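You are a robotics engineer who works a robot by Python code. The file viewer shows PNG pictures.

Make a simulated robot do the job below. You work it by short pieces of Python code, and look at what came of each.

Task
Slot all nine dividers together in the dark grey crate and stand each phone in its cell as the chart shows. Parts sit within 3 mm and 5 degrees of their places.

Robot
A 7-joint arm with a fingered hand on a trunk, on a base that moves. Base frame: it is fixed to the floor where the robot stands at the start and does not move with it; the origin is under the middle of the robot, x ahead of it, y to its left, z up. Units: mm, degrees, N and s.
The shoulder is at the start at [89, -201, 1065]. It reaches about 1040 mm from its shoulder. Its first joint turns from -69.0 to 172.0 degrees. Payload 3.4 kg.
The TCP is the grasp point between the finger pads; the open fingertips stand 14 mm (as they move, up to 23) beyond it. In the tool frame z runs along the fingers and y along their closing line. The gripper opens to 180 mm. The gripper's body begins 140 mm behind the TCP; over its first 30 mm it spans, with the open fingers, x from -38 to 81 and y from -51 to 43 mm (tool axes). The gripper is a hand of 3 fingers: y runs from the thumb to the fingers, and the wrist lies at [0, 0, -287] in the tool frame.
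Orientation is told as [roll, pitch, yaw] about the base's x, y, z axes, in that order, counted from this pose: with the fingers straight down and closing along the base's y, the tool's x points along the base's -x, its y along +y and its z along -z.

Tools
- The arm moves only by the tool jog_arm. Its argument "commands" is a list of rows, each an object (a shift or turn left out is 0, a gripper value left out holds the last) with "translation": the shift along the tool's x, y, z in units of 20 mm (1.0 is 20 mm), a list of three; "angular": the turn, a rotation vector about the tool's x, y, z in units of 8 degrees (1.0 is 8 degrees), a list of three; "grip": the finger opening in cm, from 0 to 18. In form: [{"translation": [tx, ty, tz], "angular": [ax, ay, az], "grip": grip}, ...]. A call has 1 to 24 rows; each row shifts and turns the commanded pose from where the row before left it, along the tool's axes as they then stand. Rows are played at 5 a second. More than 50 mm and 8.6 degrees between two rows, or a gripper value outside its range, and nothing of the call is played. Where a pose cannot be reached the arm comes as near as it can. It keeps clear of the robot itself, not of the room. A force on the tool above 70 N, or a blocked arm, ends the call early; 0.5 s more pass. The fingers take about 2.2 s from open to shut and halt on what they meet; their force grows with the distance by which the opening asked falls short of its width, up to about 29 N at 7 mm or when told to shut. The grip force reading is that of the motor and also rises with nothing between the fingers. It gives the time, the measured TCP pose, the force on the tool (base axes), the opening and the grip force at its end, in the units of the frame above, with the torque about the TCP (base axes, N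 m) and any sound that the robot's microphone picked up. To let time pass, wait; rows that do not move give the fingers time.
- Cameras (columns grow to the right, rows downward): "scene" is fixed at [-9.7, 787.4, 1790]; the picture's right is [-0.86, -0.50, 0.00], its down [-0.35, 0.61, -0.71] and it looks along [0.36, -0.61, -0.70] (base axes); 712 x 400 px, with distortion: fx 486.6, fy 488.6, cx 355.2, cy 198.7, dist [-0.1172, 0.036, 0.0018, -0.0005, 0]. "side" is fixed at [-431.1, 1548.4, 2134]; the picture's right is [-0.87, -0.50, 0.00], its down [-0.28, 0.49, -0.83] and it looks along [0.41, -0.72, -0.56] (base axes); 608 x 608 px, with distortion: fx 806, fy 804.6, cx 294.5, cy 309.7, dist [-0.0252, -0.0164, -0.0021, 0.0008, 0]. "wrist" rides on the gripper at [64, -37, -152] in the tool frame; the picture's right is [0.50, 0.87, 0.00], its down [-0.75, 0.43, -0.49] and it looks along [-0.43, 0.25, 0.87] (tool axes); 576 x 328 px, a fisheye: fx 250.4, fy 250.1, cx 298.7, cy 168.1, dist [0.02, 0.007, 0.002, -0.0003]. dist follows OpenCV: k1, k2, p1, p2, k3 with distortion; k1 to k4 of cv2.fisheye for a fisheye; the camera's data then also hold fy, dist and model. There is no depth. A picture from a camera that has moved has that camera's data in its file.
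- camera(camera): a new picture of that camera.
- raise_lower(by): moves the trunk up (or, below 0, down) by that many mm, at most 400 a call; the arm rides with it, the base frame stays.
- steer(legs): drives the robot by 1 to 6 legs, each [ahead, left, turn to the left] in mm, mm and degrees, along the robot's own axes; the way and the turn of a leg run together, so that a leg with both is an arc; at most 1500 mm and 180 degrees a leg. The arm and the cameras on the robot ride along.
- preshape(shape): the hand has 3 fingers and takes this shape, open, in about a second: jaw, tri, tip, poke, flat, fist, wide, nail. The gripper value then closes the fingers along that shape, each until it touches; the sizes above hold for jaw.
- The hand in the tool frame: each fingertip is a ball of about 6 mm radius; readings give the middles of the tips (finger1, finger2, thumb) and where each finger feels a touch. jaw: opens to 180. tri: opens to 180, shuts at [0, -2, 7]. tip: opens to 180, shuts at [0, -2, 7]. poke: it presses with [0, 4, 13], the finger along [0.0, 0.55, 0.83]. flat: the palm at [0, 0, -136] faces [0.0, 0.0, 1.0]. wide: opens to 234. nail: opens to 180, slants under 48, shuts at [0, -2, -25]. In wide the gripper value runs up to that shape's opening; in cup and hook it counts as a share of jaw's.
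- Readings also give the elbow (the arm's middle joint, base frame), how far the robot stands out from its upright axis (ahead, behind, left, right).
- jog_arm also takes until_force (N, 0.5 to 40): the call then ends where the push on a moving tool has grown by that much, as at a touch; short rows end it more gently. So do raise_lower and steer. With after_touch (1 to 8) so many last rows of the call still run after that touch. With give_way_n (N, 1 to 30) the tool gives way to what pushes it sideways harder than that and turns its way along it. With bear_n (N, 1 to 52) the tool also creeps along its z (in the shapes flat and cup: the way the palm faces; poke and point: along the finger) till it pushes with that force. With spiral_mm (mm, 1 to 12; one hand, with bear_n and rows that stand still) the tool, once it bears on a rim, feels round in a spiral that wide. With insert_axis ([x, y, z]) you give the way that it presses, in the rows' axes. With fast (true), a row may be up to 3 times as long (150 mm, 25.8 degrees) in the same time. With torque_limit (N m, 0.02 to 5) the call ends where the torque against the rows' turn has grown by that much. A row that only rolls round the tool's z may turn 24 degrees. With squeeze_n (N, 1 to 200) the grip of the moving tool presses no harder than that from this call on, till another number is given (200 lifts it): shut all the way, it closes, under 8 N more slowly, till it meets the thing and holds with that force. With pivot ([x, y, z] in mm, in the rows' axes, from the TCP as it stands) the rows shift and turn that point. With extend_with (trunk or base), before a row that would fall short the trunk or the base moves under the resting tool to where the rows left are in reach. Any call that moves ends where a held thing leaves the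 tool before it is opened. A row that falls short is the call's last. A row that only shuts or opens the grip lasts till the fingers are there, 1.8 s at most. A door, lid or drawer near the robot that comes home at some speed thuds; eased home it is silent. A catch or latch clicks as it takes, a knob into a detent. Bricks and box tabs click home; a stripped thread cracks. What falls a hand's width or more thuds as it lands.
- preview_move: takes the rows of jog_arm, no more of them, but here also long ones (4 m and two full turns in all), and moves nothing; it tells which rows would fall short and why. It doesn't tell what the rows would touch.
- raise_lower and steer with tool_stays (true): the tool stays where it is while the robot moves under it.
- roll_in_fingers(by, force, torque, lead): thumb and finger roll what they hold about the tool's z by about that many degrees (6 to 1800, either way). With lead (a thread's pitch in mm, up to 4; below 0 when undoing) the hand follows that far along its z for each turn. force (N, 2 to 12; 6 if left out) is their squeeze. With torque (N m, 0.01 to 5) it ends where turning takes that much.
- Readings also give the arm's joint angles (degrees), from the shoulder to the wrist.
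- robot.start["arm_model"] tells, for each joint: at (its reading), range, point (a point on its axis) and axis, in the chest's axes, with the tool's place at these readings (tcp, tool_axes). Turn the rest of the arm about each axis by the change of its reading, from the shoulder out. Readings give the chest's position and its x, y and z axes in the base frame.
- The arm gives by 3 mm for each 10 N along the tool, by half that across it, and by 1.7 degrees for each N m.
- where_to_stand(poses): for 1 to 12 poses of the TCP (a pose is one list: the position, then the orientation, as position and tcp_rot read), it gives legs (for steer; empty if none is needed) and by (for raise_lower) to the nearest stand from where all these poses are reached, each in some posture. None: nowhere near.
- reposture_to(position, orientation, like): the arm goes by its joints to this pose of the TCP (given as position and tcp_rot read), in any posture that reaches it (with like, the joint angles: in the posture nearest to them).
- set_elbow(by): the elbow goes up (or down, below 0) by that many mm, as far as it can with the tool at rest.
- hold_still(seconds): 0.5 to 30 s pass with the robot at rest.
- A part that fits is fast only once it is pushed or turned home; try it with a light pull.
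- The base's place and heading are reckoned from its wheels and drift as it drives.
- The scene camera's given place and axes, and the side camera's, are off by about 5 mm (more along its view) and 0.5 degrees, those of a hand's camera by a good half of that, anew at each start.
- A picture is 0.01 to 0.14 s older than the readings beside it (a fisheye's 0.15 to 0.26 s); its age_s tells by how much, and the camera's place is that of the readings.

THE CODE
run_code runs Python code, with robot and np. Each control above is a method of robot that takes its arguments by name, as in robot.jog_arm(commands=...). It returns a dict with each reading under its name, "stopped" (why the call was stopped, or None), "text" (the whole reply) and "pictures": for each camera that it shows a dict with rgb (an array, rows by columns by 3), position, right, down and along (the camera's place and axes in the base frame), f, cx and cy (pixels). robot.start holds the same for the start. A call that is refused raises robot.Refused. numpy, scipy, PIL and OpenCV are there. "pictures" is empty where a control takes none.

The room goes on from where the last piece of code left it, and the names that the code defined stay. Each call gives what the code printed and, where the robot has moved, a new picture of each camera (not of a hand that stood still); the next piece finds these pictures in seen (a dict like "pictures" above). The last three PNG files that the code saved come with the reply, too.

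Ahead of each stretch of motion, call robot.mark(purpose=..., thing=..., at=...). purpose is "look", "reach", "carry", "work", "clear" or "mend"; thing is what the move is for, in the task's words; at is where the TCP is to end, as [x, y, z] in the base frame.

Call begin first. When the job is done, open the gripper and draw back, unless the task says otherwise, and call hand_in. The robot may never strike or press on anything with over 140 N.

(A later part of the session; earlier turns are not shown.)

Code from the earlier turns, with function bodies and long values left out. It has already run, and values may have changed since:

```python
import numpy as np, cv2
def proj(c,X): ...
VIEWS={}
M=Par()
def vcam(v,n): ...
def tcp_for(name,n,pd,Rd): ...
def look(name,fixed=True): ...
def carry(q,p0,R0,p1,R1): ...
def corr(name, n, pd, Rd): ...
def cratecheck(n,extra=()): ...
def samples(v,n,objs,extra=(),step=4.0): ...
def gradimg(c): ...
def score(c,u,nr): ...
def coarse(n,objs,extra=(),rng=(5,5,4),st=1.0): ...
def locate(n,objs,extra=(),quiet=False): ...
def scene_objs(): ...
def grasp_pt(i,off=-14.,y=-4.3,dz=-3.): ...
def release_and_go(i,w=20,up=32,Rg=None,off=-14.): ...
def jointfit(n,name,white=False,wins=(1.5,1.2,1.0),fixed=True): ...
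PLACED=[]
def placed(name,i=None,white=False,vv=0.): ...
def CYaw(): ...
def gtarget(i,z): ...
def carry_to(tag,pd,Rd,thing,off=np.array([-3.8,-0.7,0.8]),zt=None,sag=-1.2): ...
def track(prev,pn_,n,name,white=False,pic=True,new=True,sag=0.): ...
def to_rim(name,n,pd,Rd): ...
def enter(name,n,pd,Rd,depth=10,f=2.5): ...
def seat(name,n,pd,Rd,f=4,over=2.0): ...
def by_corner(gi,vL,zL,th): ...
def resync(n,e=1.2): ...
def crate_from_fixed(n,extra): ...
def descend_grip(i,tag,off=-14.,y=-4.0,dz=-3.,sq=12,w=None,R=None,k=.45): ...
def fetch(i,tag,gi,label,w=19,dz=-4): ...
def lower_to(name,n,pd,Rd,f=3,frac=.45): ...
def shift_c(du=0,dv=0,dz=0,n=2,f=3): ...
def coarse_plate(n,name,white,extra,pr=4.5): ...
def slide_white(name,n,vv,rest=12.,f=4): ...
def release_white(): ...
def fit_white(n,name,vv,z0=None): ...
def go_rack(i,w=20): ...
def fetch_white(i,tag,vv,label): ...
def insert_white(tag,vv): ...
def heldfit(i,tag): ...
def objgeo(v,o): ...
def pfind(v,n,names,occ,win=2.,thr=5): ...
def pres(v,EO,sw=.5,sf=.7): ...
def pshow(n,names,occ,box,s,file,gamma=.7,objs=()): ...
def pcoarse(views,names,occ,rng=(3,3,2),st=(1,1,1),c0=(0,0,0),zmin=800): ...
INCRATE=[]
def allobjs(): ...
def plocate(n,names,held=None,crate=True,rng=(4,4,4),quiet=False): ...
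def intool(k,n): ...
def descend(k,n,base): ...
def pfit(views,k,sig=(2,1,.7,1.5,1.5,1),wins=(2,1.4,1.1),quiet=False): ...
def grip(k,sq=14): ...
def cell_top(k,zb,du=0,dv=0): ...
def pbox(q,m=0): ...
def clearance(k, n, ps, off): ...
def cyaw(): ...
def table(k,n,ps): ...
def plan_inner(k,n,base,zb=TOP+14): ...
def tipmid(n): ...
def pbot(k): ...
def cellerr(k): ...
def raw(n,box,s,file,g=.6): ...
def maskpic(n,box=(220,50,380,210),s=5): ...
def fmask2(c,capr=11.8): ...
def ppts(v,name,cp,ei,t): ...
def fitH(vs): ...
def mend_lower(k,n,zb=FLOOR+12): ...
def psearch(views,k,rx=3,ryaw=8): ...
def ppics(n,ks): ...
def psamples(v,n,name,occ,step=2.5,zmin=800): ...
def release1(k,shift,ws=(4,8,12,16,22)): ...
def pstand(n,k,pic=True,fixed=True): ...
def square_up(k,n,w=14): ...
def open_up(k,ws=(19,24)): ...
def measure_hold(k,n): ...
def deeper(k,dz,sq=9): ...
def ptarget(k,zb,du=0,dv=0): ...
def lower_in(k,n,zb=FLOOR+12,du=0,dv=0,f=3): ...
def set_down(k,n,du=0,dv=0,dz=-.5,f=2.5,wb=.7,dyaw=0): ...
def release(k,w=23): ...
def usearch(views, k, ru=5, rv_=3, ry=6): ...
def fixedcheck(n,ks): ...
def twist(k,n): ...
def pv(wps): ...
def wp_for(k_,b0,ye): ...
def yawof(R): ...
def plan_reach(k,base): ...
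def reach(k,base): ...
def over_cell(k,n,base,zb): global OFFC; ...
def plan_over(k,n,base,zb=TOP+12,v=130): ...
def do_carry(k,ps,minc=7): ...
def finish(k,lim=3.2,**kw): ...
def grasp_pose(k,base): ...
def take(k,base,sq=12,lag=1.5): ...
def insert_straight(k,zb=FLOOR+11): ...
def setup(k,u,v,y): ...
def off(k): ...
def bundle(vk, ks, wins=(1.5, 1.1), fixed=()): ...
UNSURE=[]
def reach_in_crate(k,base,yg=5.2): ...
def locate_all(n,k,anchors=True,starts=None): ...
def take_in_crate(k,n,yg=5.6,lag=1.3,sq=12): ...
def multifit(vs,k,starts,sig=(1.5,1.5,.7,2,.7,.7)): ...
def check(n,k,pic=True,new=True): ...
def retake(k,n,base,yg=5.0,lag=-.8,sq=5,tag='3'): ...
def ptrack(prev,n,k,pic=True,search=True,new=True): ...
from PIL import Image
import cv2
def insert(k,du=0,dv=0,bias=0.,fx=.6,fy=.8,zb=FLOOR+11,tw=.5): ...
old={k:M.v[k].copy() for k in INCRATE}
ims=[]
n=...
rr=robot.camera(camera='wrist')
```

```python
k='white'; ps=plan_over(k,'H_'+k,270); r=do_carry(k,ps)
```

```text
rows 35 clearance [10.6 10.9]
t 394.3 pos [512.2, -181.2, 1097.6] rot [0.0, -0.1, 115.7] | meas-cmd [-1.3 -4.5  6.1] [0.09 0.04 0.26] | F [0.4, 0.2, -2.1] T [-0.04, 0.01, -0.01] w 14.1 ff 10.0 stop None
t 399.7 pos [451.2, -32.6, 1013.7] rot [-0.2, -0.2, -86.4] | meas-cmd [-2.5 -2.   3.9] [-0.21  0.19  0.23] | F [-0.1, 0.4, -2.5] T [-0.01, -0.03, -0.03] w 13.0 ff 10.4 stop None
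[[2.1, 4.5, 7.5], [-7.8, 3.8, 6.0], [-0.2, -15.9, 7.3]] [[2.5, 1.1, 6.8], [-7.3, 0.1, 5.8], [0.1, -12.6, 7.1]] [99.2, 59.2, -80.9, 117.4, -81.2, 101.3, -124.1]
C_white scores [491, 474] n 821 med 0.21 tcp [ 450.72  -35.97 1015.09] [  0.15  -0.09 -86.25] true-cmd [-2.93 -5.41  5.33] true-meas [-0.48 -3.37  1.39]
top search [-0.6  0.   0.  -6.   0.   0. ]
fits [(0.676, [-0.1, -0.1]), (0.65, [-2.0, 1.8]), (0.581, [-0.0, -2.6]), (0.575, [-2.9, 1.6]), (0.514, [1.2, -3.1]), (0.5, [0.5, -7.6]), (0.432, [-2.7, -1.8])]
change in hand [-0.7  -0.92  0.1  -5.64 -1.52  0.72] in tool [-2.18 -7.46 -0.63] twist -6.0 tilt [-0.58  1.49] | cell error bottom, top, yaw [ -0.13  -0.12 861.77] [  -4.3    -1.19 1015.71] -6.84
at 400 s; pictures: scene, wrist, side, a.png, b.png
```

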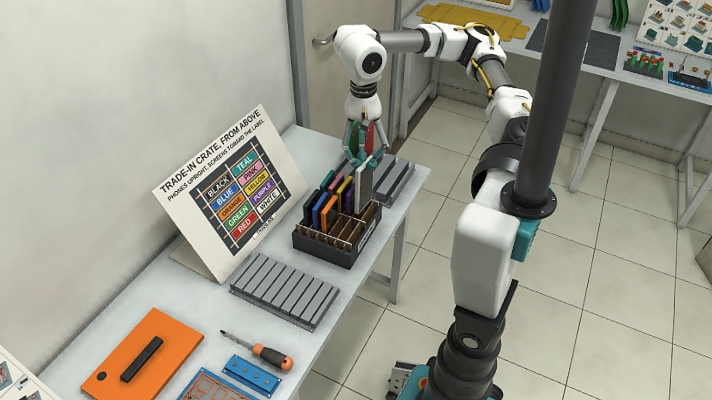

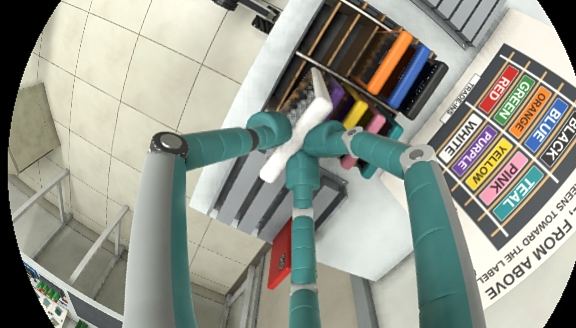

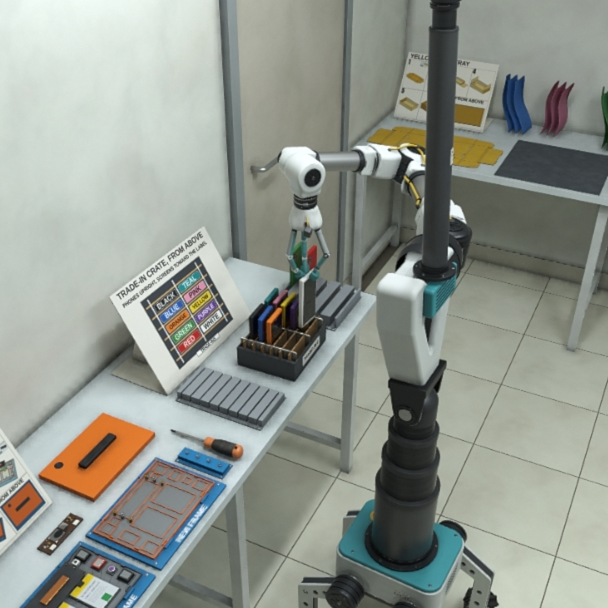

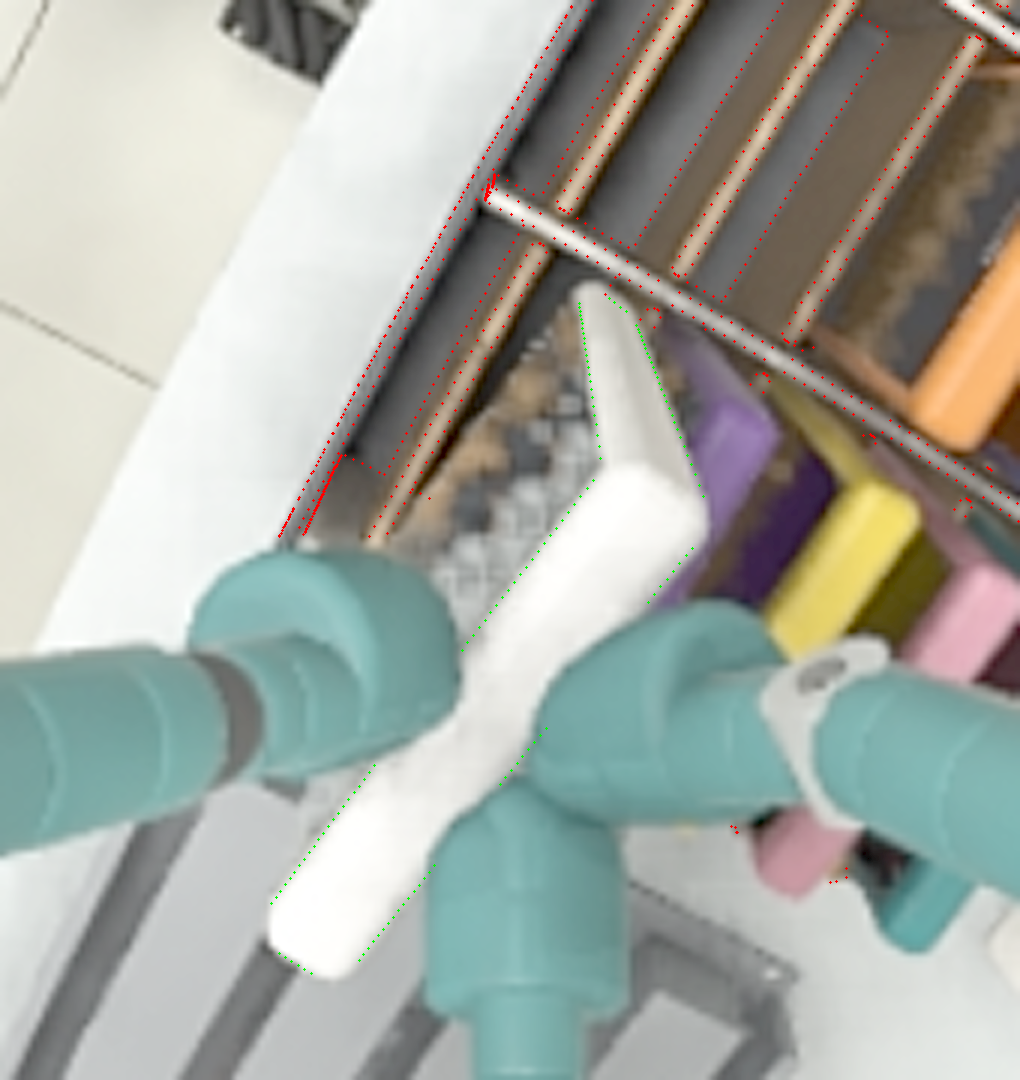

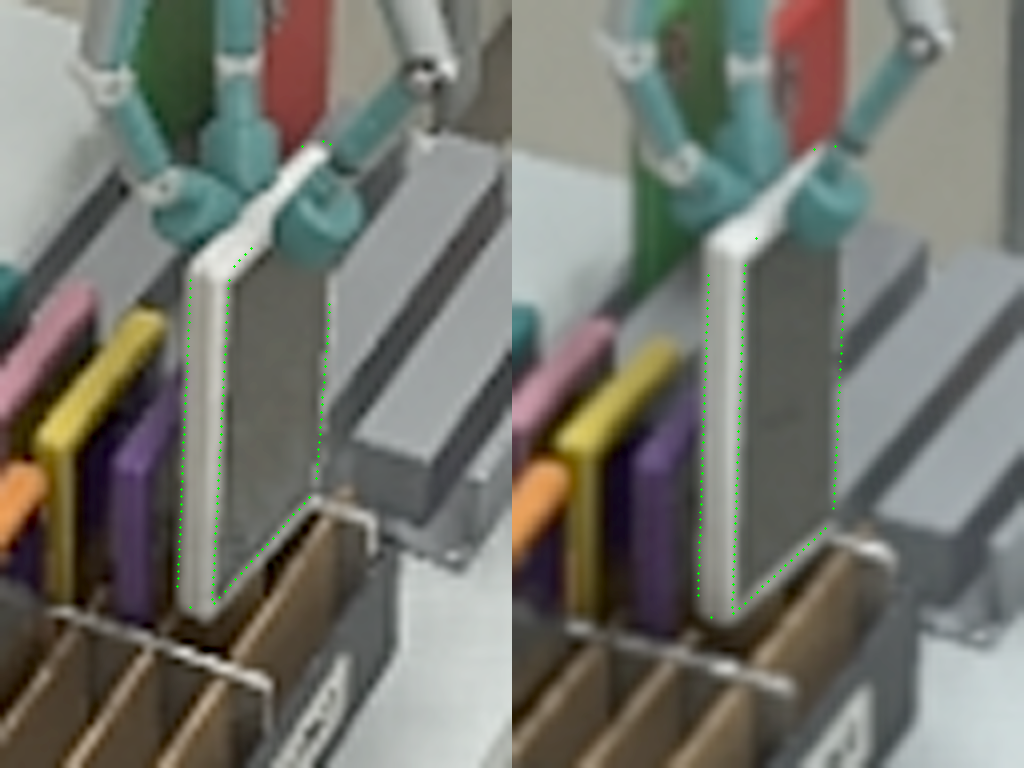

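```python
r=insert('white',du=-.5,dv=0,bias=.0,tw=.47)
```

```text
shift [  2.7   1.3 -82.1]
t 404.1 pos [454.5, -31.6, 931.4] rot [-1.2, -0.4, -82.4] | meas-cmd [-1.8 -2.4  3.7] [-0.16 -0.05  0.22] | F [-0.7, -0.7, -2.6] T [0.0, -0.04, 0.0] w 13.1 ff 10.0 stop None
[[2.1, 4.5, 7.5], [-8.7, 3.0, 6.2], [-0.2, -15.9, 7.3]]
E_white scores [540, 536] n 925 med 0.23 tcp [453.81 -34.87 932.01] [ -1.12  -0.25 -82.43] true-cmd [-2.54 -5.66  4.33] true-meas [-0.69 -3.27  0.61]
fits [(0.664, [-0.4, 0.4]), (0.661, [-0.7, 0.5]), (0.659, [0.0, 0.2])]
change in hand [ 0.09 -0.03  0.08  0.21 -0.19 -0.04] in tool [-2.22 -7.47 -0.71] twist -5.8 tilt [-0.48  0.21] | cell error bottom, top, yaw [ -0.36   0.38 778.89] [ -0.98  -0.88 932.88] -2.82
at 404 s; pictures: scene, wrist, side, a.png, b.png
```

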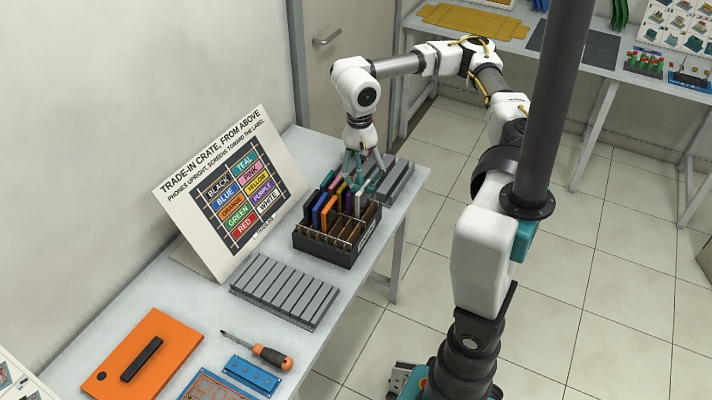

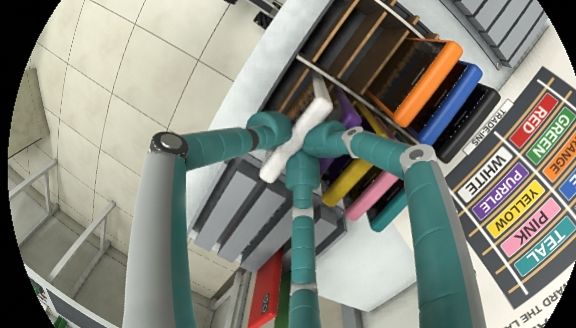

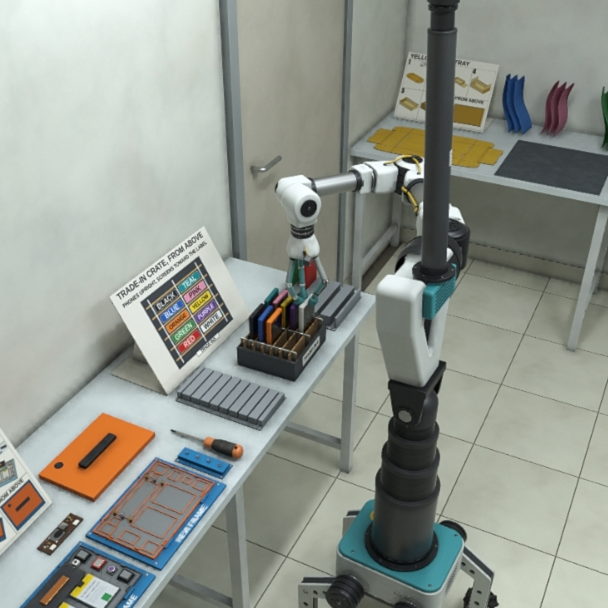

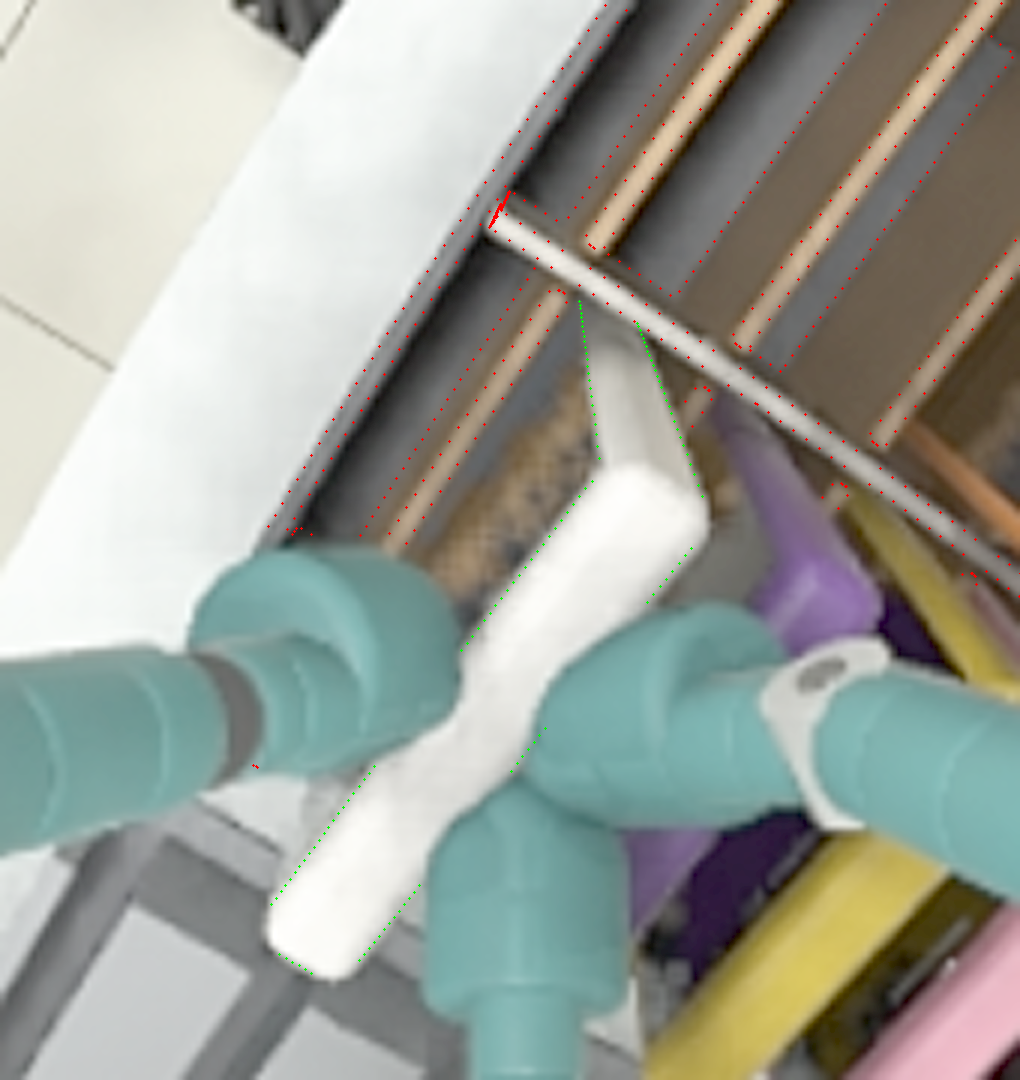

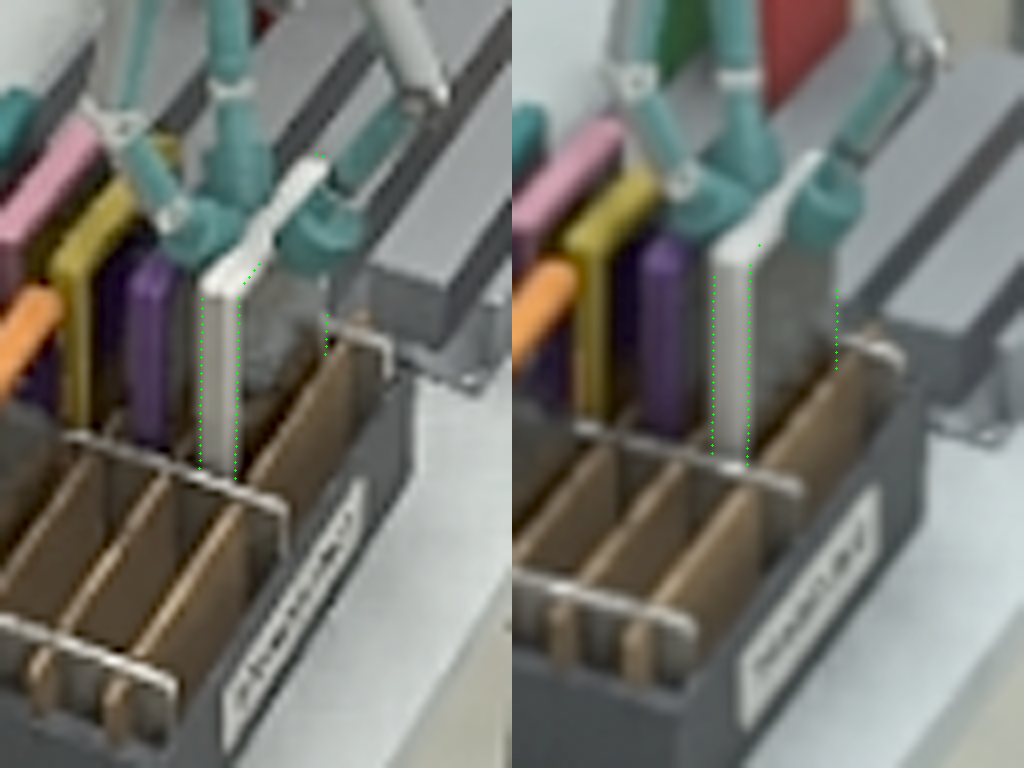

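```python
r=set_down('white','E_white',du=1.0,dv=.2,dz=.2,wb=1.)
```

```text
shift [ 1.4 -0.2] down 9.9
t 406.3 pos [457.4, -31.0, 921.5] rot [-1.2, -0.4, -82.4] | meas-cmd [-0.3 -1.7  3.7] [-0.16 -0.05  0.22] | F [-0.7, 0.3, -1.0] T [-0.02, 0.0, 0.01] w 13.2 ff 10.6 stop stopped in row 9: the force on the tool changed by as much as was asked; the commanded pose now lies on the row's line, as far along as the tool got
F_white scores [551, 542] n 935 med 0.22 tcp [456.34 -34.57 922.85] [ -1.2   -0.19 -82.46] true-cmd [-1.37 -5.3   5.06] true-meas [-1.06 -3.57  1.35]
fits [(0.629, [2.7, 1.2]), (0.627, [2.5, 1.4]), (0.625, [2.0, 1.6])]
change in hand [ 0.32  0.1   0.1   0.08 -0.2   0.29] in tool [-2.17 -7.54 -0.82] twist -5.7 tilt [-0.74  0.41] | cell error bottom, top, yaw [  2.7    1.2  769.85] [  1.5   -0.73 923.83] -2.76
at 406 s; pictures: scene, wrist, side, a.png, b.png
```

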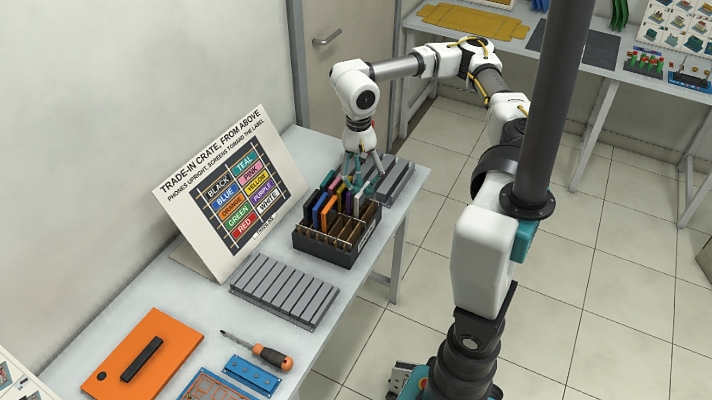

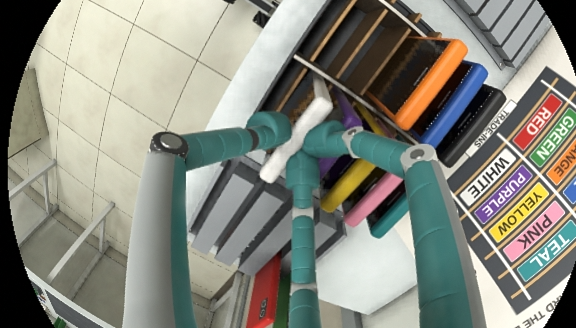

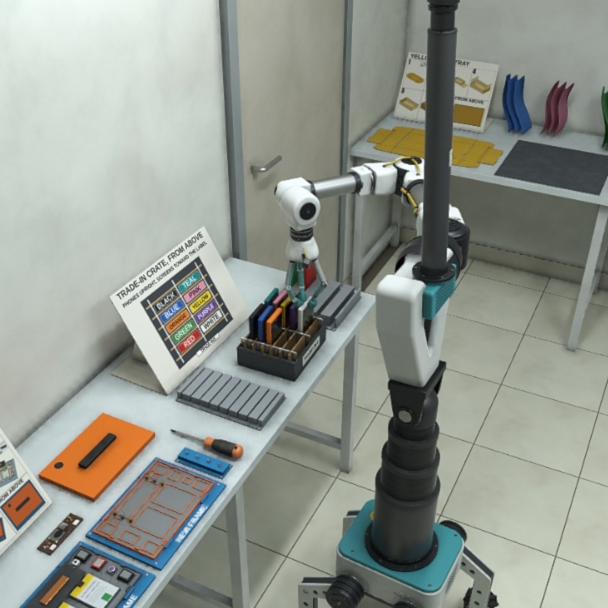

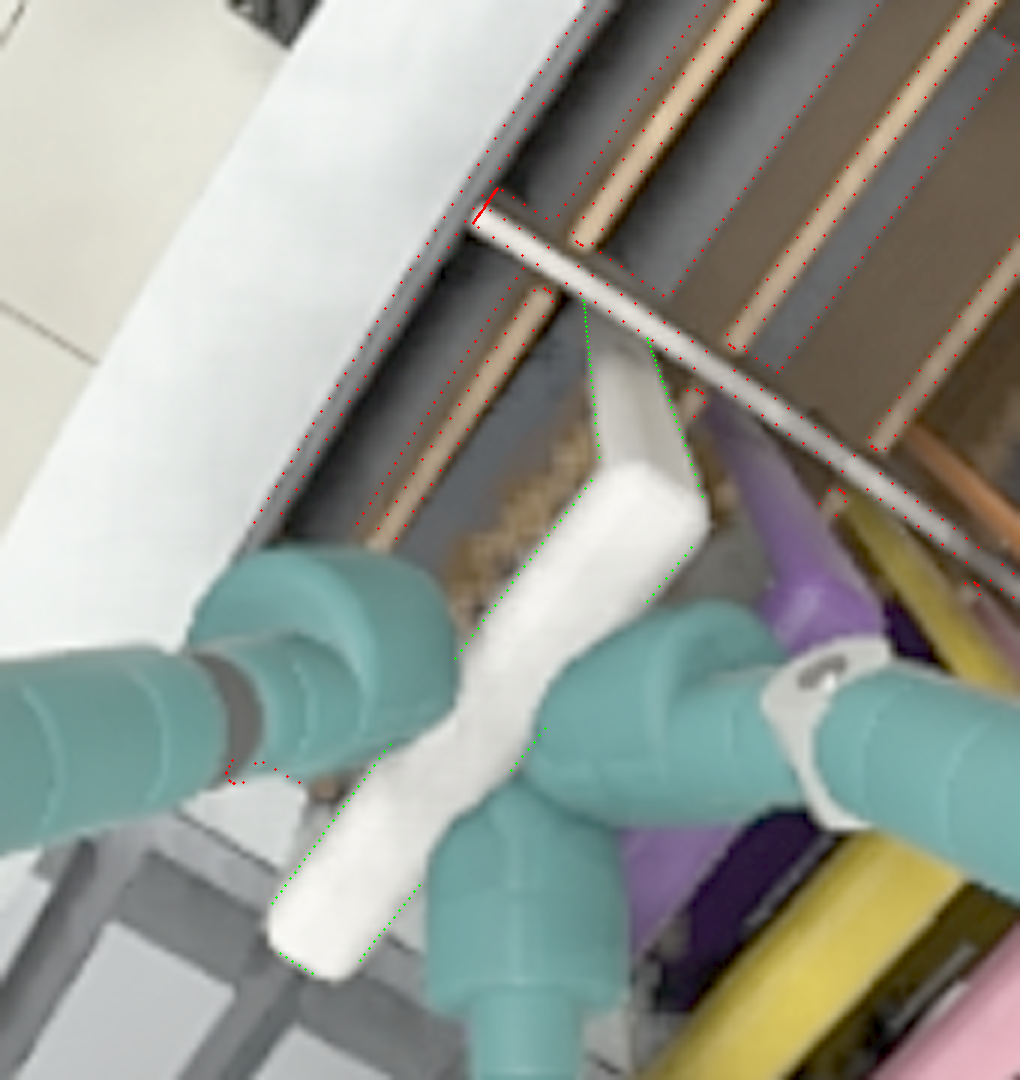

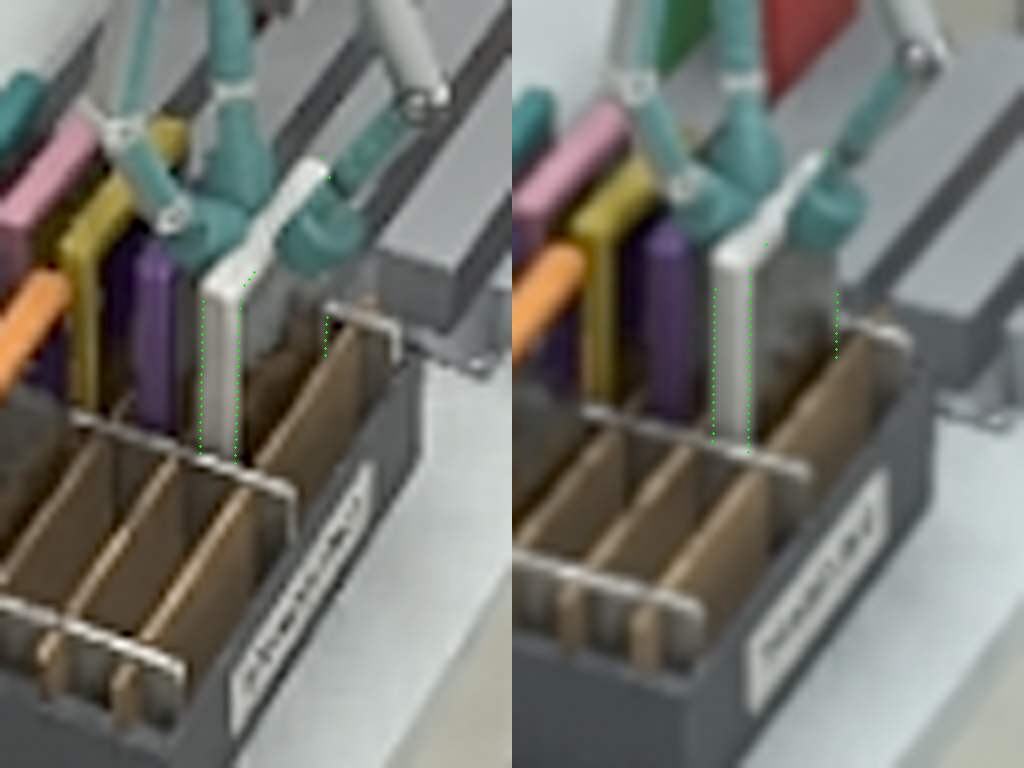

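```python
r=release('white'); UNSURE[:]=[]; check('R_white','white')
```

```text
t 409.3 pos [456.8, -31.8, 947.6] rot [-1.2, -0.4, -82.4] | meas-cmd [-0.9 -2.5  1.7] [-0.16 -0.05  0.22] | F [-0.7, -0.2, 0.0] T [0.02, -0.01, 0.01] w 23.8 ff 0.0 stop None
[[14.4, 9.3, 7.1], [-16.0, 9.1, 6.8], [0.0, -18.4, 6.4]] None
R_white scores [524, 526] n 907 med 0.22 tcp [456.18 -34.58 947.17] [ -1.1   -0.23 -82.44] true-cmd [-1.53 -5.3   1.31] true-meas [-0.62 -2.78 -0.43]
white stands off by [-0.19, 0.32, 1.92] score 0.309 | others [(np.float64(0.277), [0.27, 0.64, -5.59]), (np.float64(0.275), [1.43, 0.7, -4.39])]
at 409 s; pictures: scene, wrist, side, a.png
```

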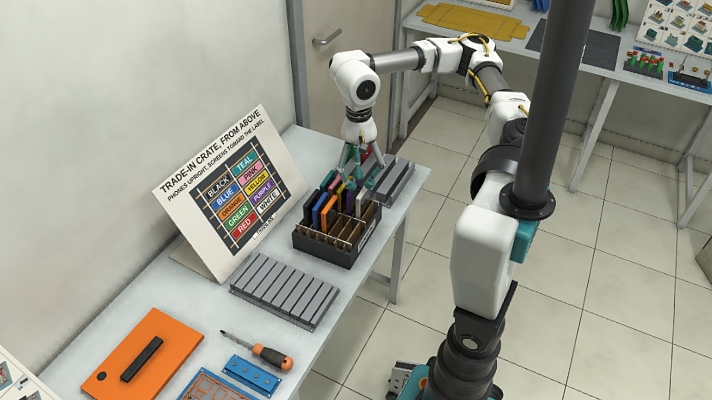

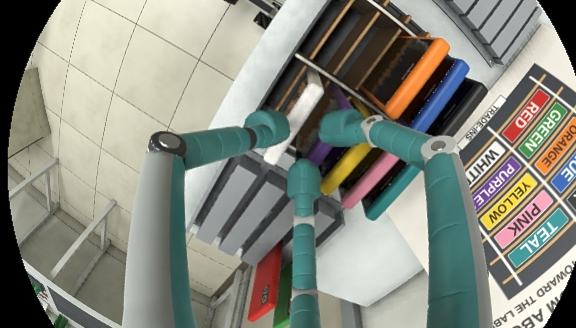

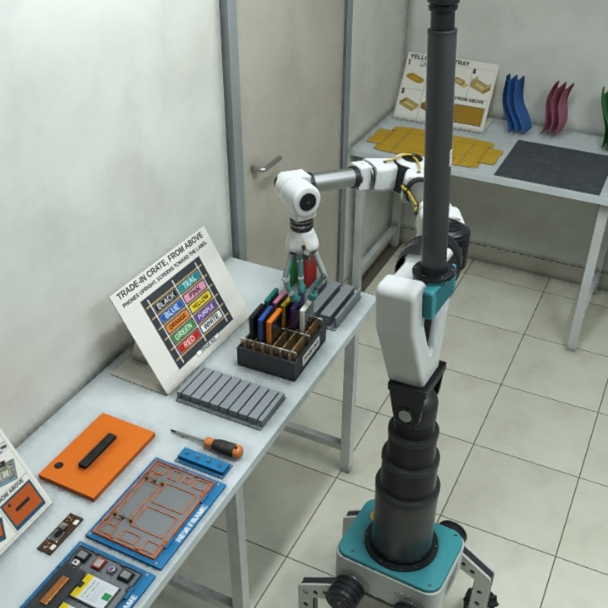

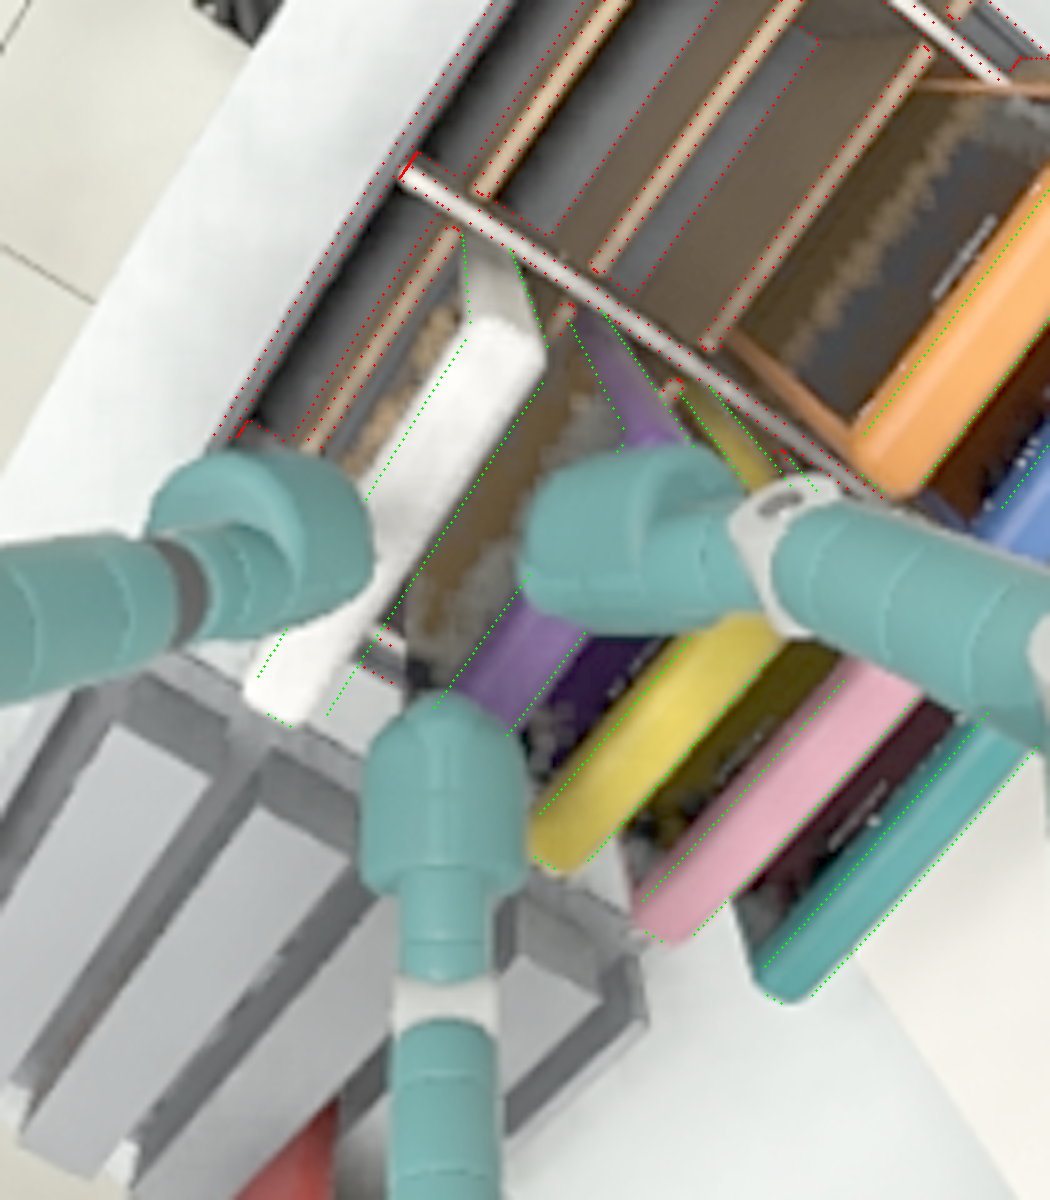

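```python
k='white'; n='R_white'; setup(k,0,.5,-1)
multifit([n],k,[(du,0,0,dy,0,ry) for du in(-3,-1.5) for dy in(-1,1) for ry in(0,1.2)],sig=(2,1.5,.4,2,.1,1.))
qw=M.v[k].copy()
pshow(n,INCRATE,allobjs(),(245,45,365,185),7,'a.png',.55,objs=[('crate',)]+PLACED)
multifit(['sc'+n,'sd'+n],k,[(0,0,0,0,0,0),(2,0,0,0,0,-1)],sig=(2,.5,.4,1,.1,1.)); M.v[k]=qw
```

```text
2.32 [445.51 -36.91 922.76 185.21  -0.02   0.46] [ -0.84   0.41 768.77] [ -2.09   0.35 922.76] 0.64
2.32 [445.55 -37.04 922.66 185.27  -0.01   0.78] [  0.03   0.28 768.67] [ -2.06   0.22 922.66] 0.7
2.319 [445.59 -36.87 922.72 185.46  -0.02   0.47] [ -0.73   0.46 768.72] [ -2.01   0.39 922.72] 0.89
2.318 [445.61 -36.91 922.68 185.48  -0.01   0.53] [ -0.55   0.41 768.69] [ -1.99   0.35 922.68] 0.91
2.319 [445.61 -36.86 922.69 185.46  -0.02   0.43] [ -0.83   0.47 768.7 ] [ -1.99   0.39 922.69] 0.89
2.316 [445.6  -37.04 922.59 185.42  -0.     1.01] [  0.7    0.26 768.61] [ -2.01   0.21 922.59] 0.85
2.336 [445.6  -36.77 922.75 185.51  -0.02   0.29] [ -1.21   0.55 768.76] [ -1.98   0.48 922.75] 0.94
2.317 [445.63 -36.98 922.64 185.53  -0.02   0.72] [ -0.04   0.34 768.65] [ -1.98   0.27 922.64] 0.96
2.068 [445.86 -36.68 922.71 186.1   -0.02   0.81] [  0.47   0.67 768.72] [ -1.72   0.55 922.71] 1.53
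2.057 [446.25 -36.68 922.68 186.14  -0.02   0.35] [ -0.41   0.61 768.68] [ -1.34   0.52 922.68] 1.57
at 409 s; pictures: a.png
```

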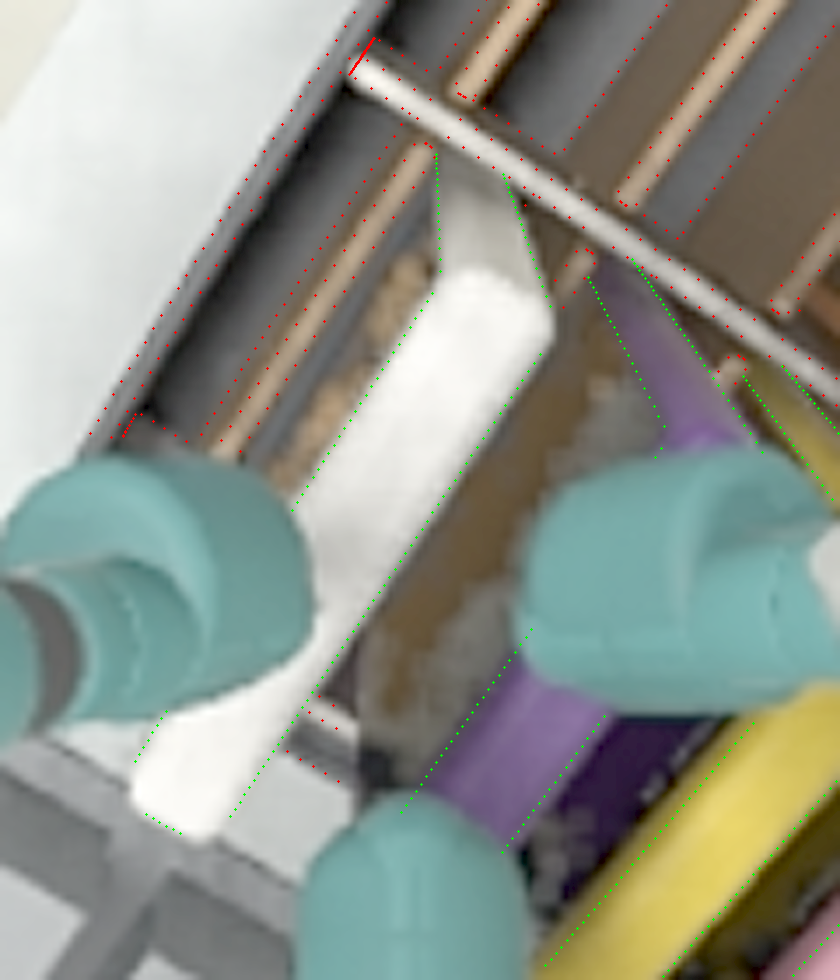

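```python
setup('white',-.6,.4,.9); UNSURE[:]=['white','purple']
r=reach('green',90)
```

```text
t 414.6 pos [605.8, -269.9, 957.6] rot [0.2, 0.2, 106.1] | meas-cmd [-2.1 -1.6  3.2] [-0.25  0.14  0.3 ] | F [0.1, -0.7, 0.6] T [0.01, 0.0, 0.03] w 34.0 ff 0.1 stop None
t 415.9 pos [619.1, -289.4, 942.8] rot [0.0, 0.4, 93.2] | meas-cmd [ 0.  -3.3  3.9] [-0.4  -0.02  0.18] | F [-0.5, -0.2, -0.3] T [-0.02, 0.0, -0.02] w 34.0 ff 0.1 stop None
{'red': (63, 74, 0.11), 'green': (85, 89, 0.19)} crate (403, 0.3)
A_green tcp [ 619.69 -293.    943.39] [ 0.15  0.54 93.23] true-cmd [ 0.6  -6.88  4.53] [-0.54  0.12  0.21] true-meas [ 0.59 -3.6   0.59]
green in tool [-1.6 -5.  23.5] [93.1, 65.2, -84.2, 73.2, -92.5, 94.9, 4.9]
at 416 s; pictures: scene, wrist, side, a.png
```

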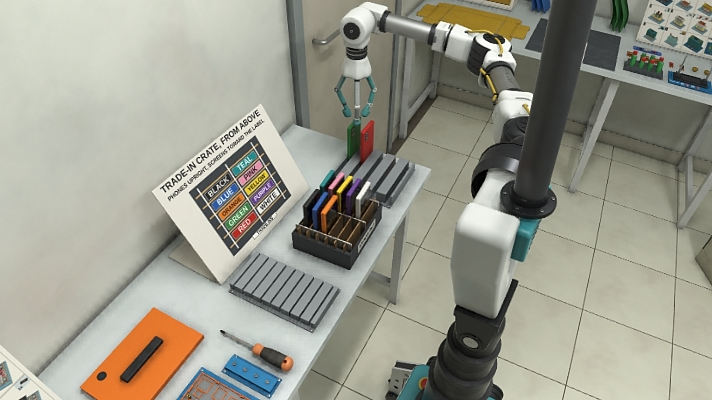

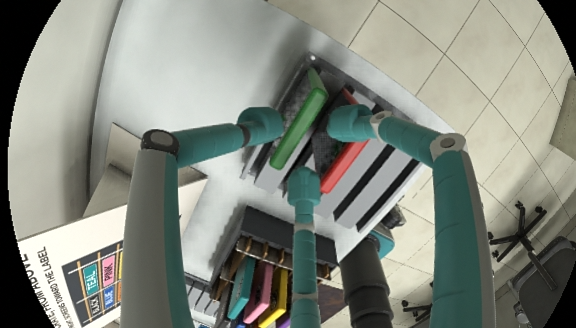

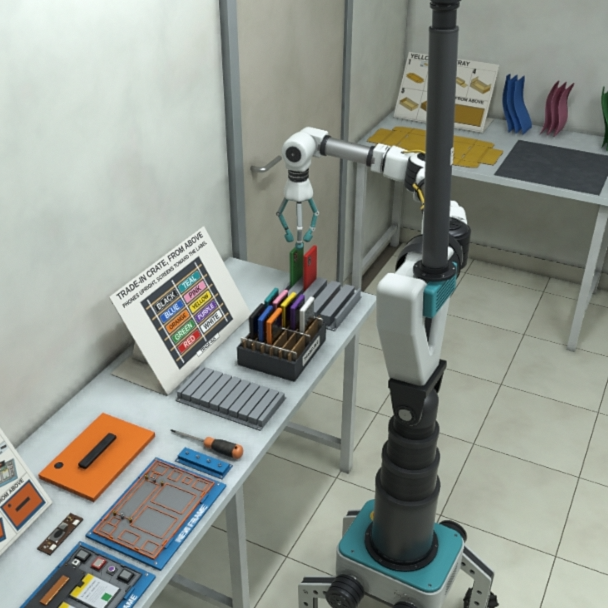

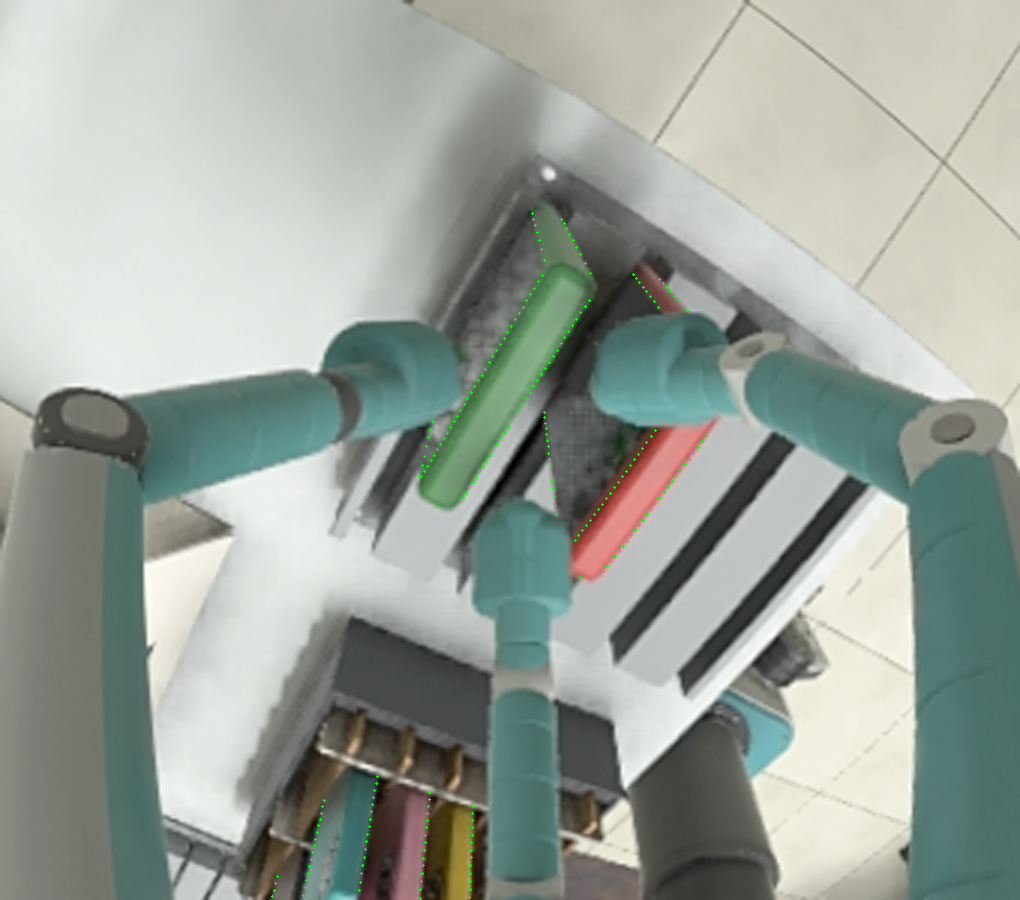

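```python
r=take('green',90,sq=10,lag=1.3)
```

```text
t 417.5 pos [616.7, -288.3, 921.2] rot [0.0, 0.4, 93.2] | meas-cmd [-0.9 -2.1  4.6] [-0.4  -0.02  0.18] | F [-0.4, -0.1, 0.5] T [-0.02, 0.0, 0.04] w 34.0 ff 0.0 stop None
t 419.4 pos [616.8, -288.3, 921.2] rot [-0.1, 0.4, 93.2] | meas-cmd [-0.8 -2.1  4.6] [-0.39 -0.12  0.18] | F [-0.6, -1.0, -0.9] T [0.01, -0.01, -0.01] w 14.5 ff 10.0 stop None
[[2.5, 6.4, 6.9], [-7.4, 6.3, 5.4], [-0.1, -15.3, 7.9]] [[0.8, 1.9, 5.6], [-6.8, 2.7, 4.3], [0.0, -10.5, 6.9]]
{'red': (64, 76, 0.17)} crate (412, 0.31)
H_green tcp [ 617.26 -292.4   921.11] [-0.14  0.48 93.26] true-cmd [-0.37 -6.21  4.47] [-0.47 -0.17  0.25] true-meas [ 1.26 -3.3  -0.39]
top search [-2.  2.  0.  0.  0.  0.]
green [ 622.71 -290.33  920.31    3.26   -0.26   -0.34] sd [0.1  0.26 0.34 0.17 0.32 0.31] {'H_green': (62, 80, 0.37), 'scH_green': (14, 19, 0.31), 'sdH_green': (21, 22, 0.09)}
in tool [-1.76 -5.56  0.8 ]
at 420 s; pictures: scene, wrist, side, a.png
```

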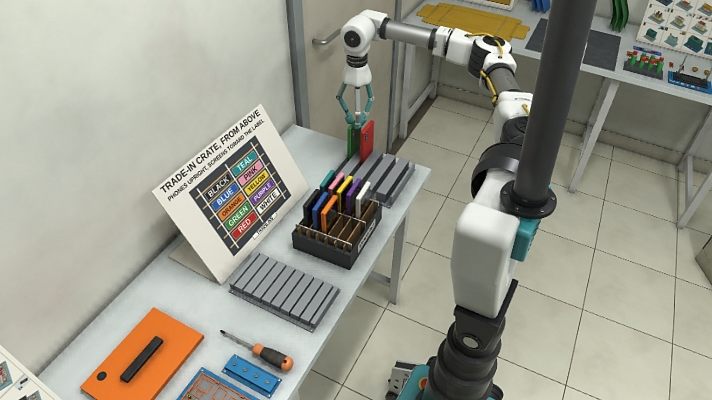

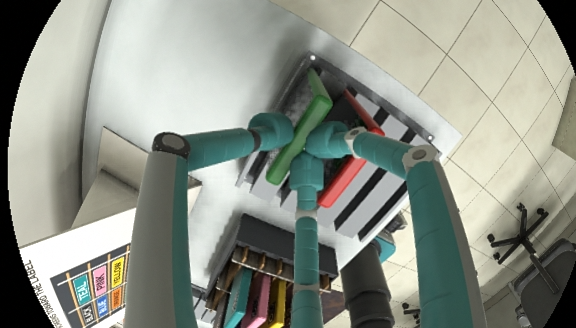

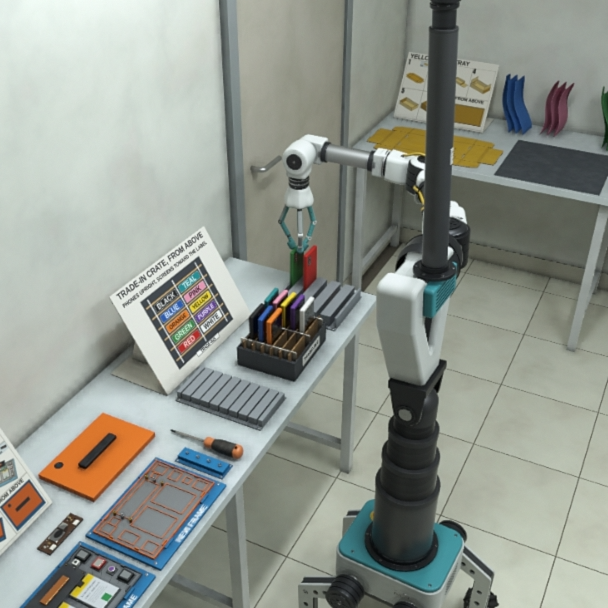

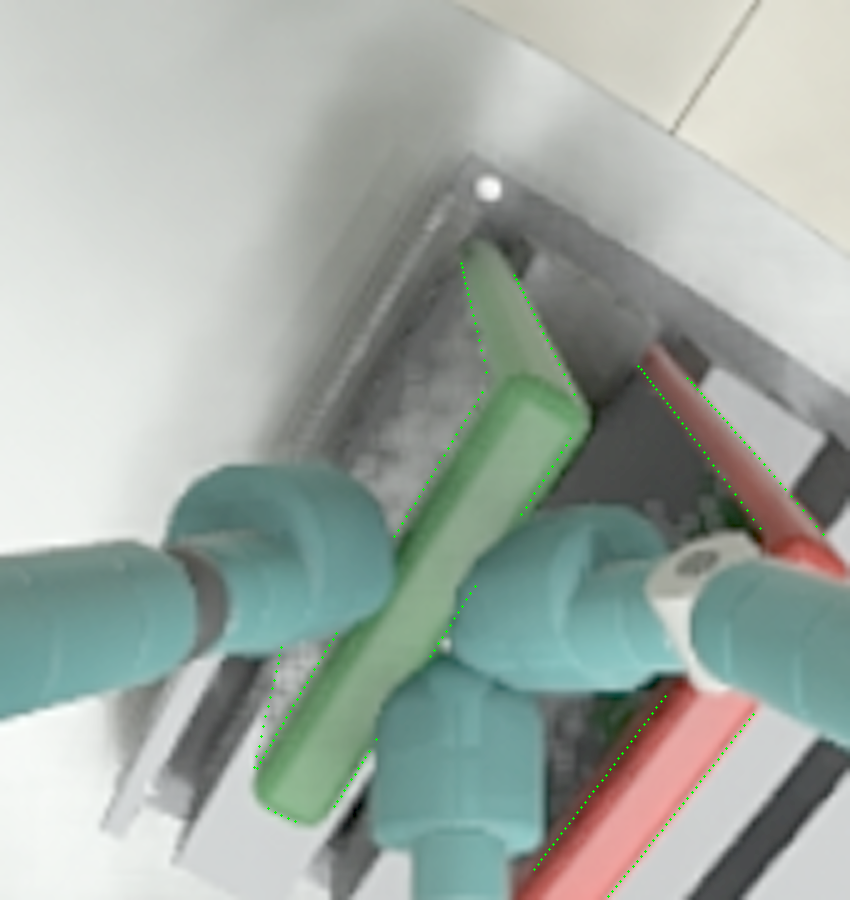

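```python
k='green'; ps=plan_over(k,'H_'+k,270); r=do_carry(k,ps)
```

```text
rows 35 clearance [ 8.2 11.3]
t 422.8 pos [597.3, -246.2, 1097.2] rot [0.0, 0.3, 115.0] | meas-cmd [-2.8 -2.   4.6] [-0.27 -0.13 -0.07] | F [-1.2, 0.1, -1.6] T [-0.02, -0.02, 0.01] w 13.5 ff 9.6 stop None
t 428.1 pos [470.3, 55.9, 1013.3] rot [-0.1, 0.0, -86.7] | meas-cmd [-3.6 -1.5  2.2] [-0.01  0.1  -0.07] | F [0.5, 0.1, -2.1] T [0.01, -0.02, 0.03] w 13.7 ff 10.0 stop None
[[1.4, 4.0, 6.0], [-9.7, 4.1, 5.2], [0.2, -15.6, 7.0]] [[1.7, 1.1, 6.9], [-7.1, 0.6, 5.1], [-0.6, -13.6, 8.2]] [105.4, 45.2, -88.5, 112.5, -78.9, 96.0, -115.3]
C_green scores [384, 385] n 679 med 0.23 tcp [ 470.62   53.05 1014.94] [  0.01   0.38 -86.47] true-cmd [-3.32 -4.37  3.85] true-meas [ 0.32 -2.85  1.64]
top search [-0.6  0.   0.  -5.   0.   0. ]
fits [(0.478, [-2.7, 3.4]), (0.474, [-2.6, 3.2]), (0.463, [-3.7, 3.4]), (0.46, [-3.6, 3.7]), (0.372, [-4.2, 4.9]), (0.371, [-4.2, -0.8]), (0.355, [-5.1, 2.3])]
change in hand [-0.67 -0.46  0.15 -5.8  -1.01  0.55] in tool [-2.17 -6.9   0.64] twist -5.8 tilt [-1.16  0.37] | cell error bottom, top, yaw [ -2.7    3.35 860.31] [  -4.06    0.36 1014.28] -6.84
at 428 s; pictures: scene, wrist, side, a.png, b.png
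```

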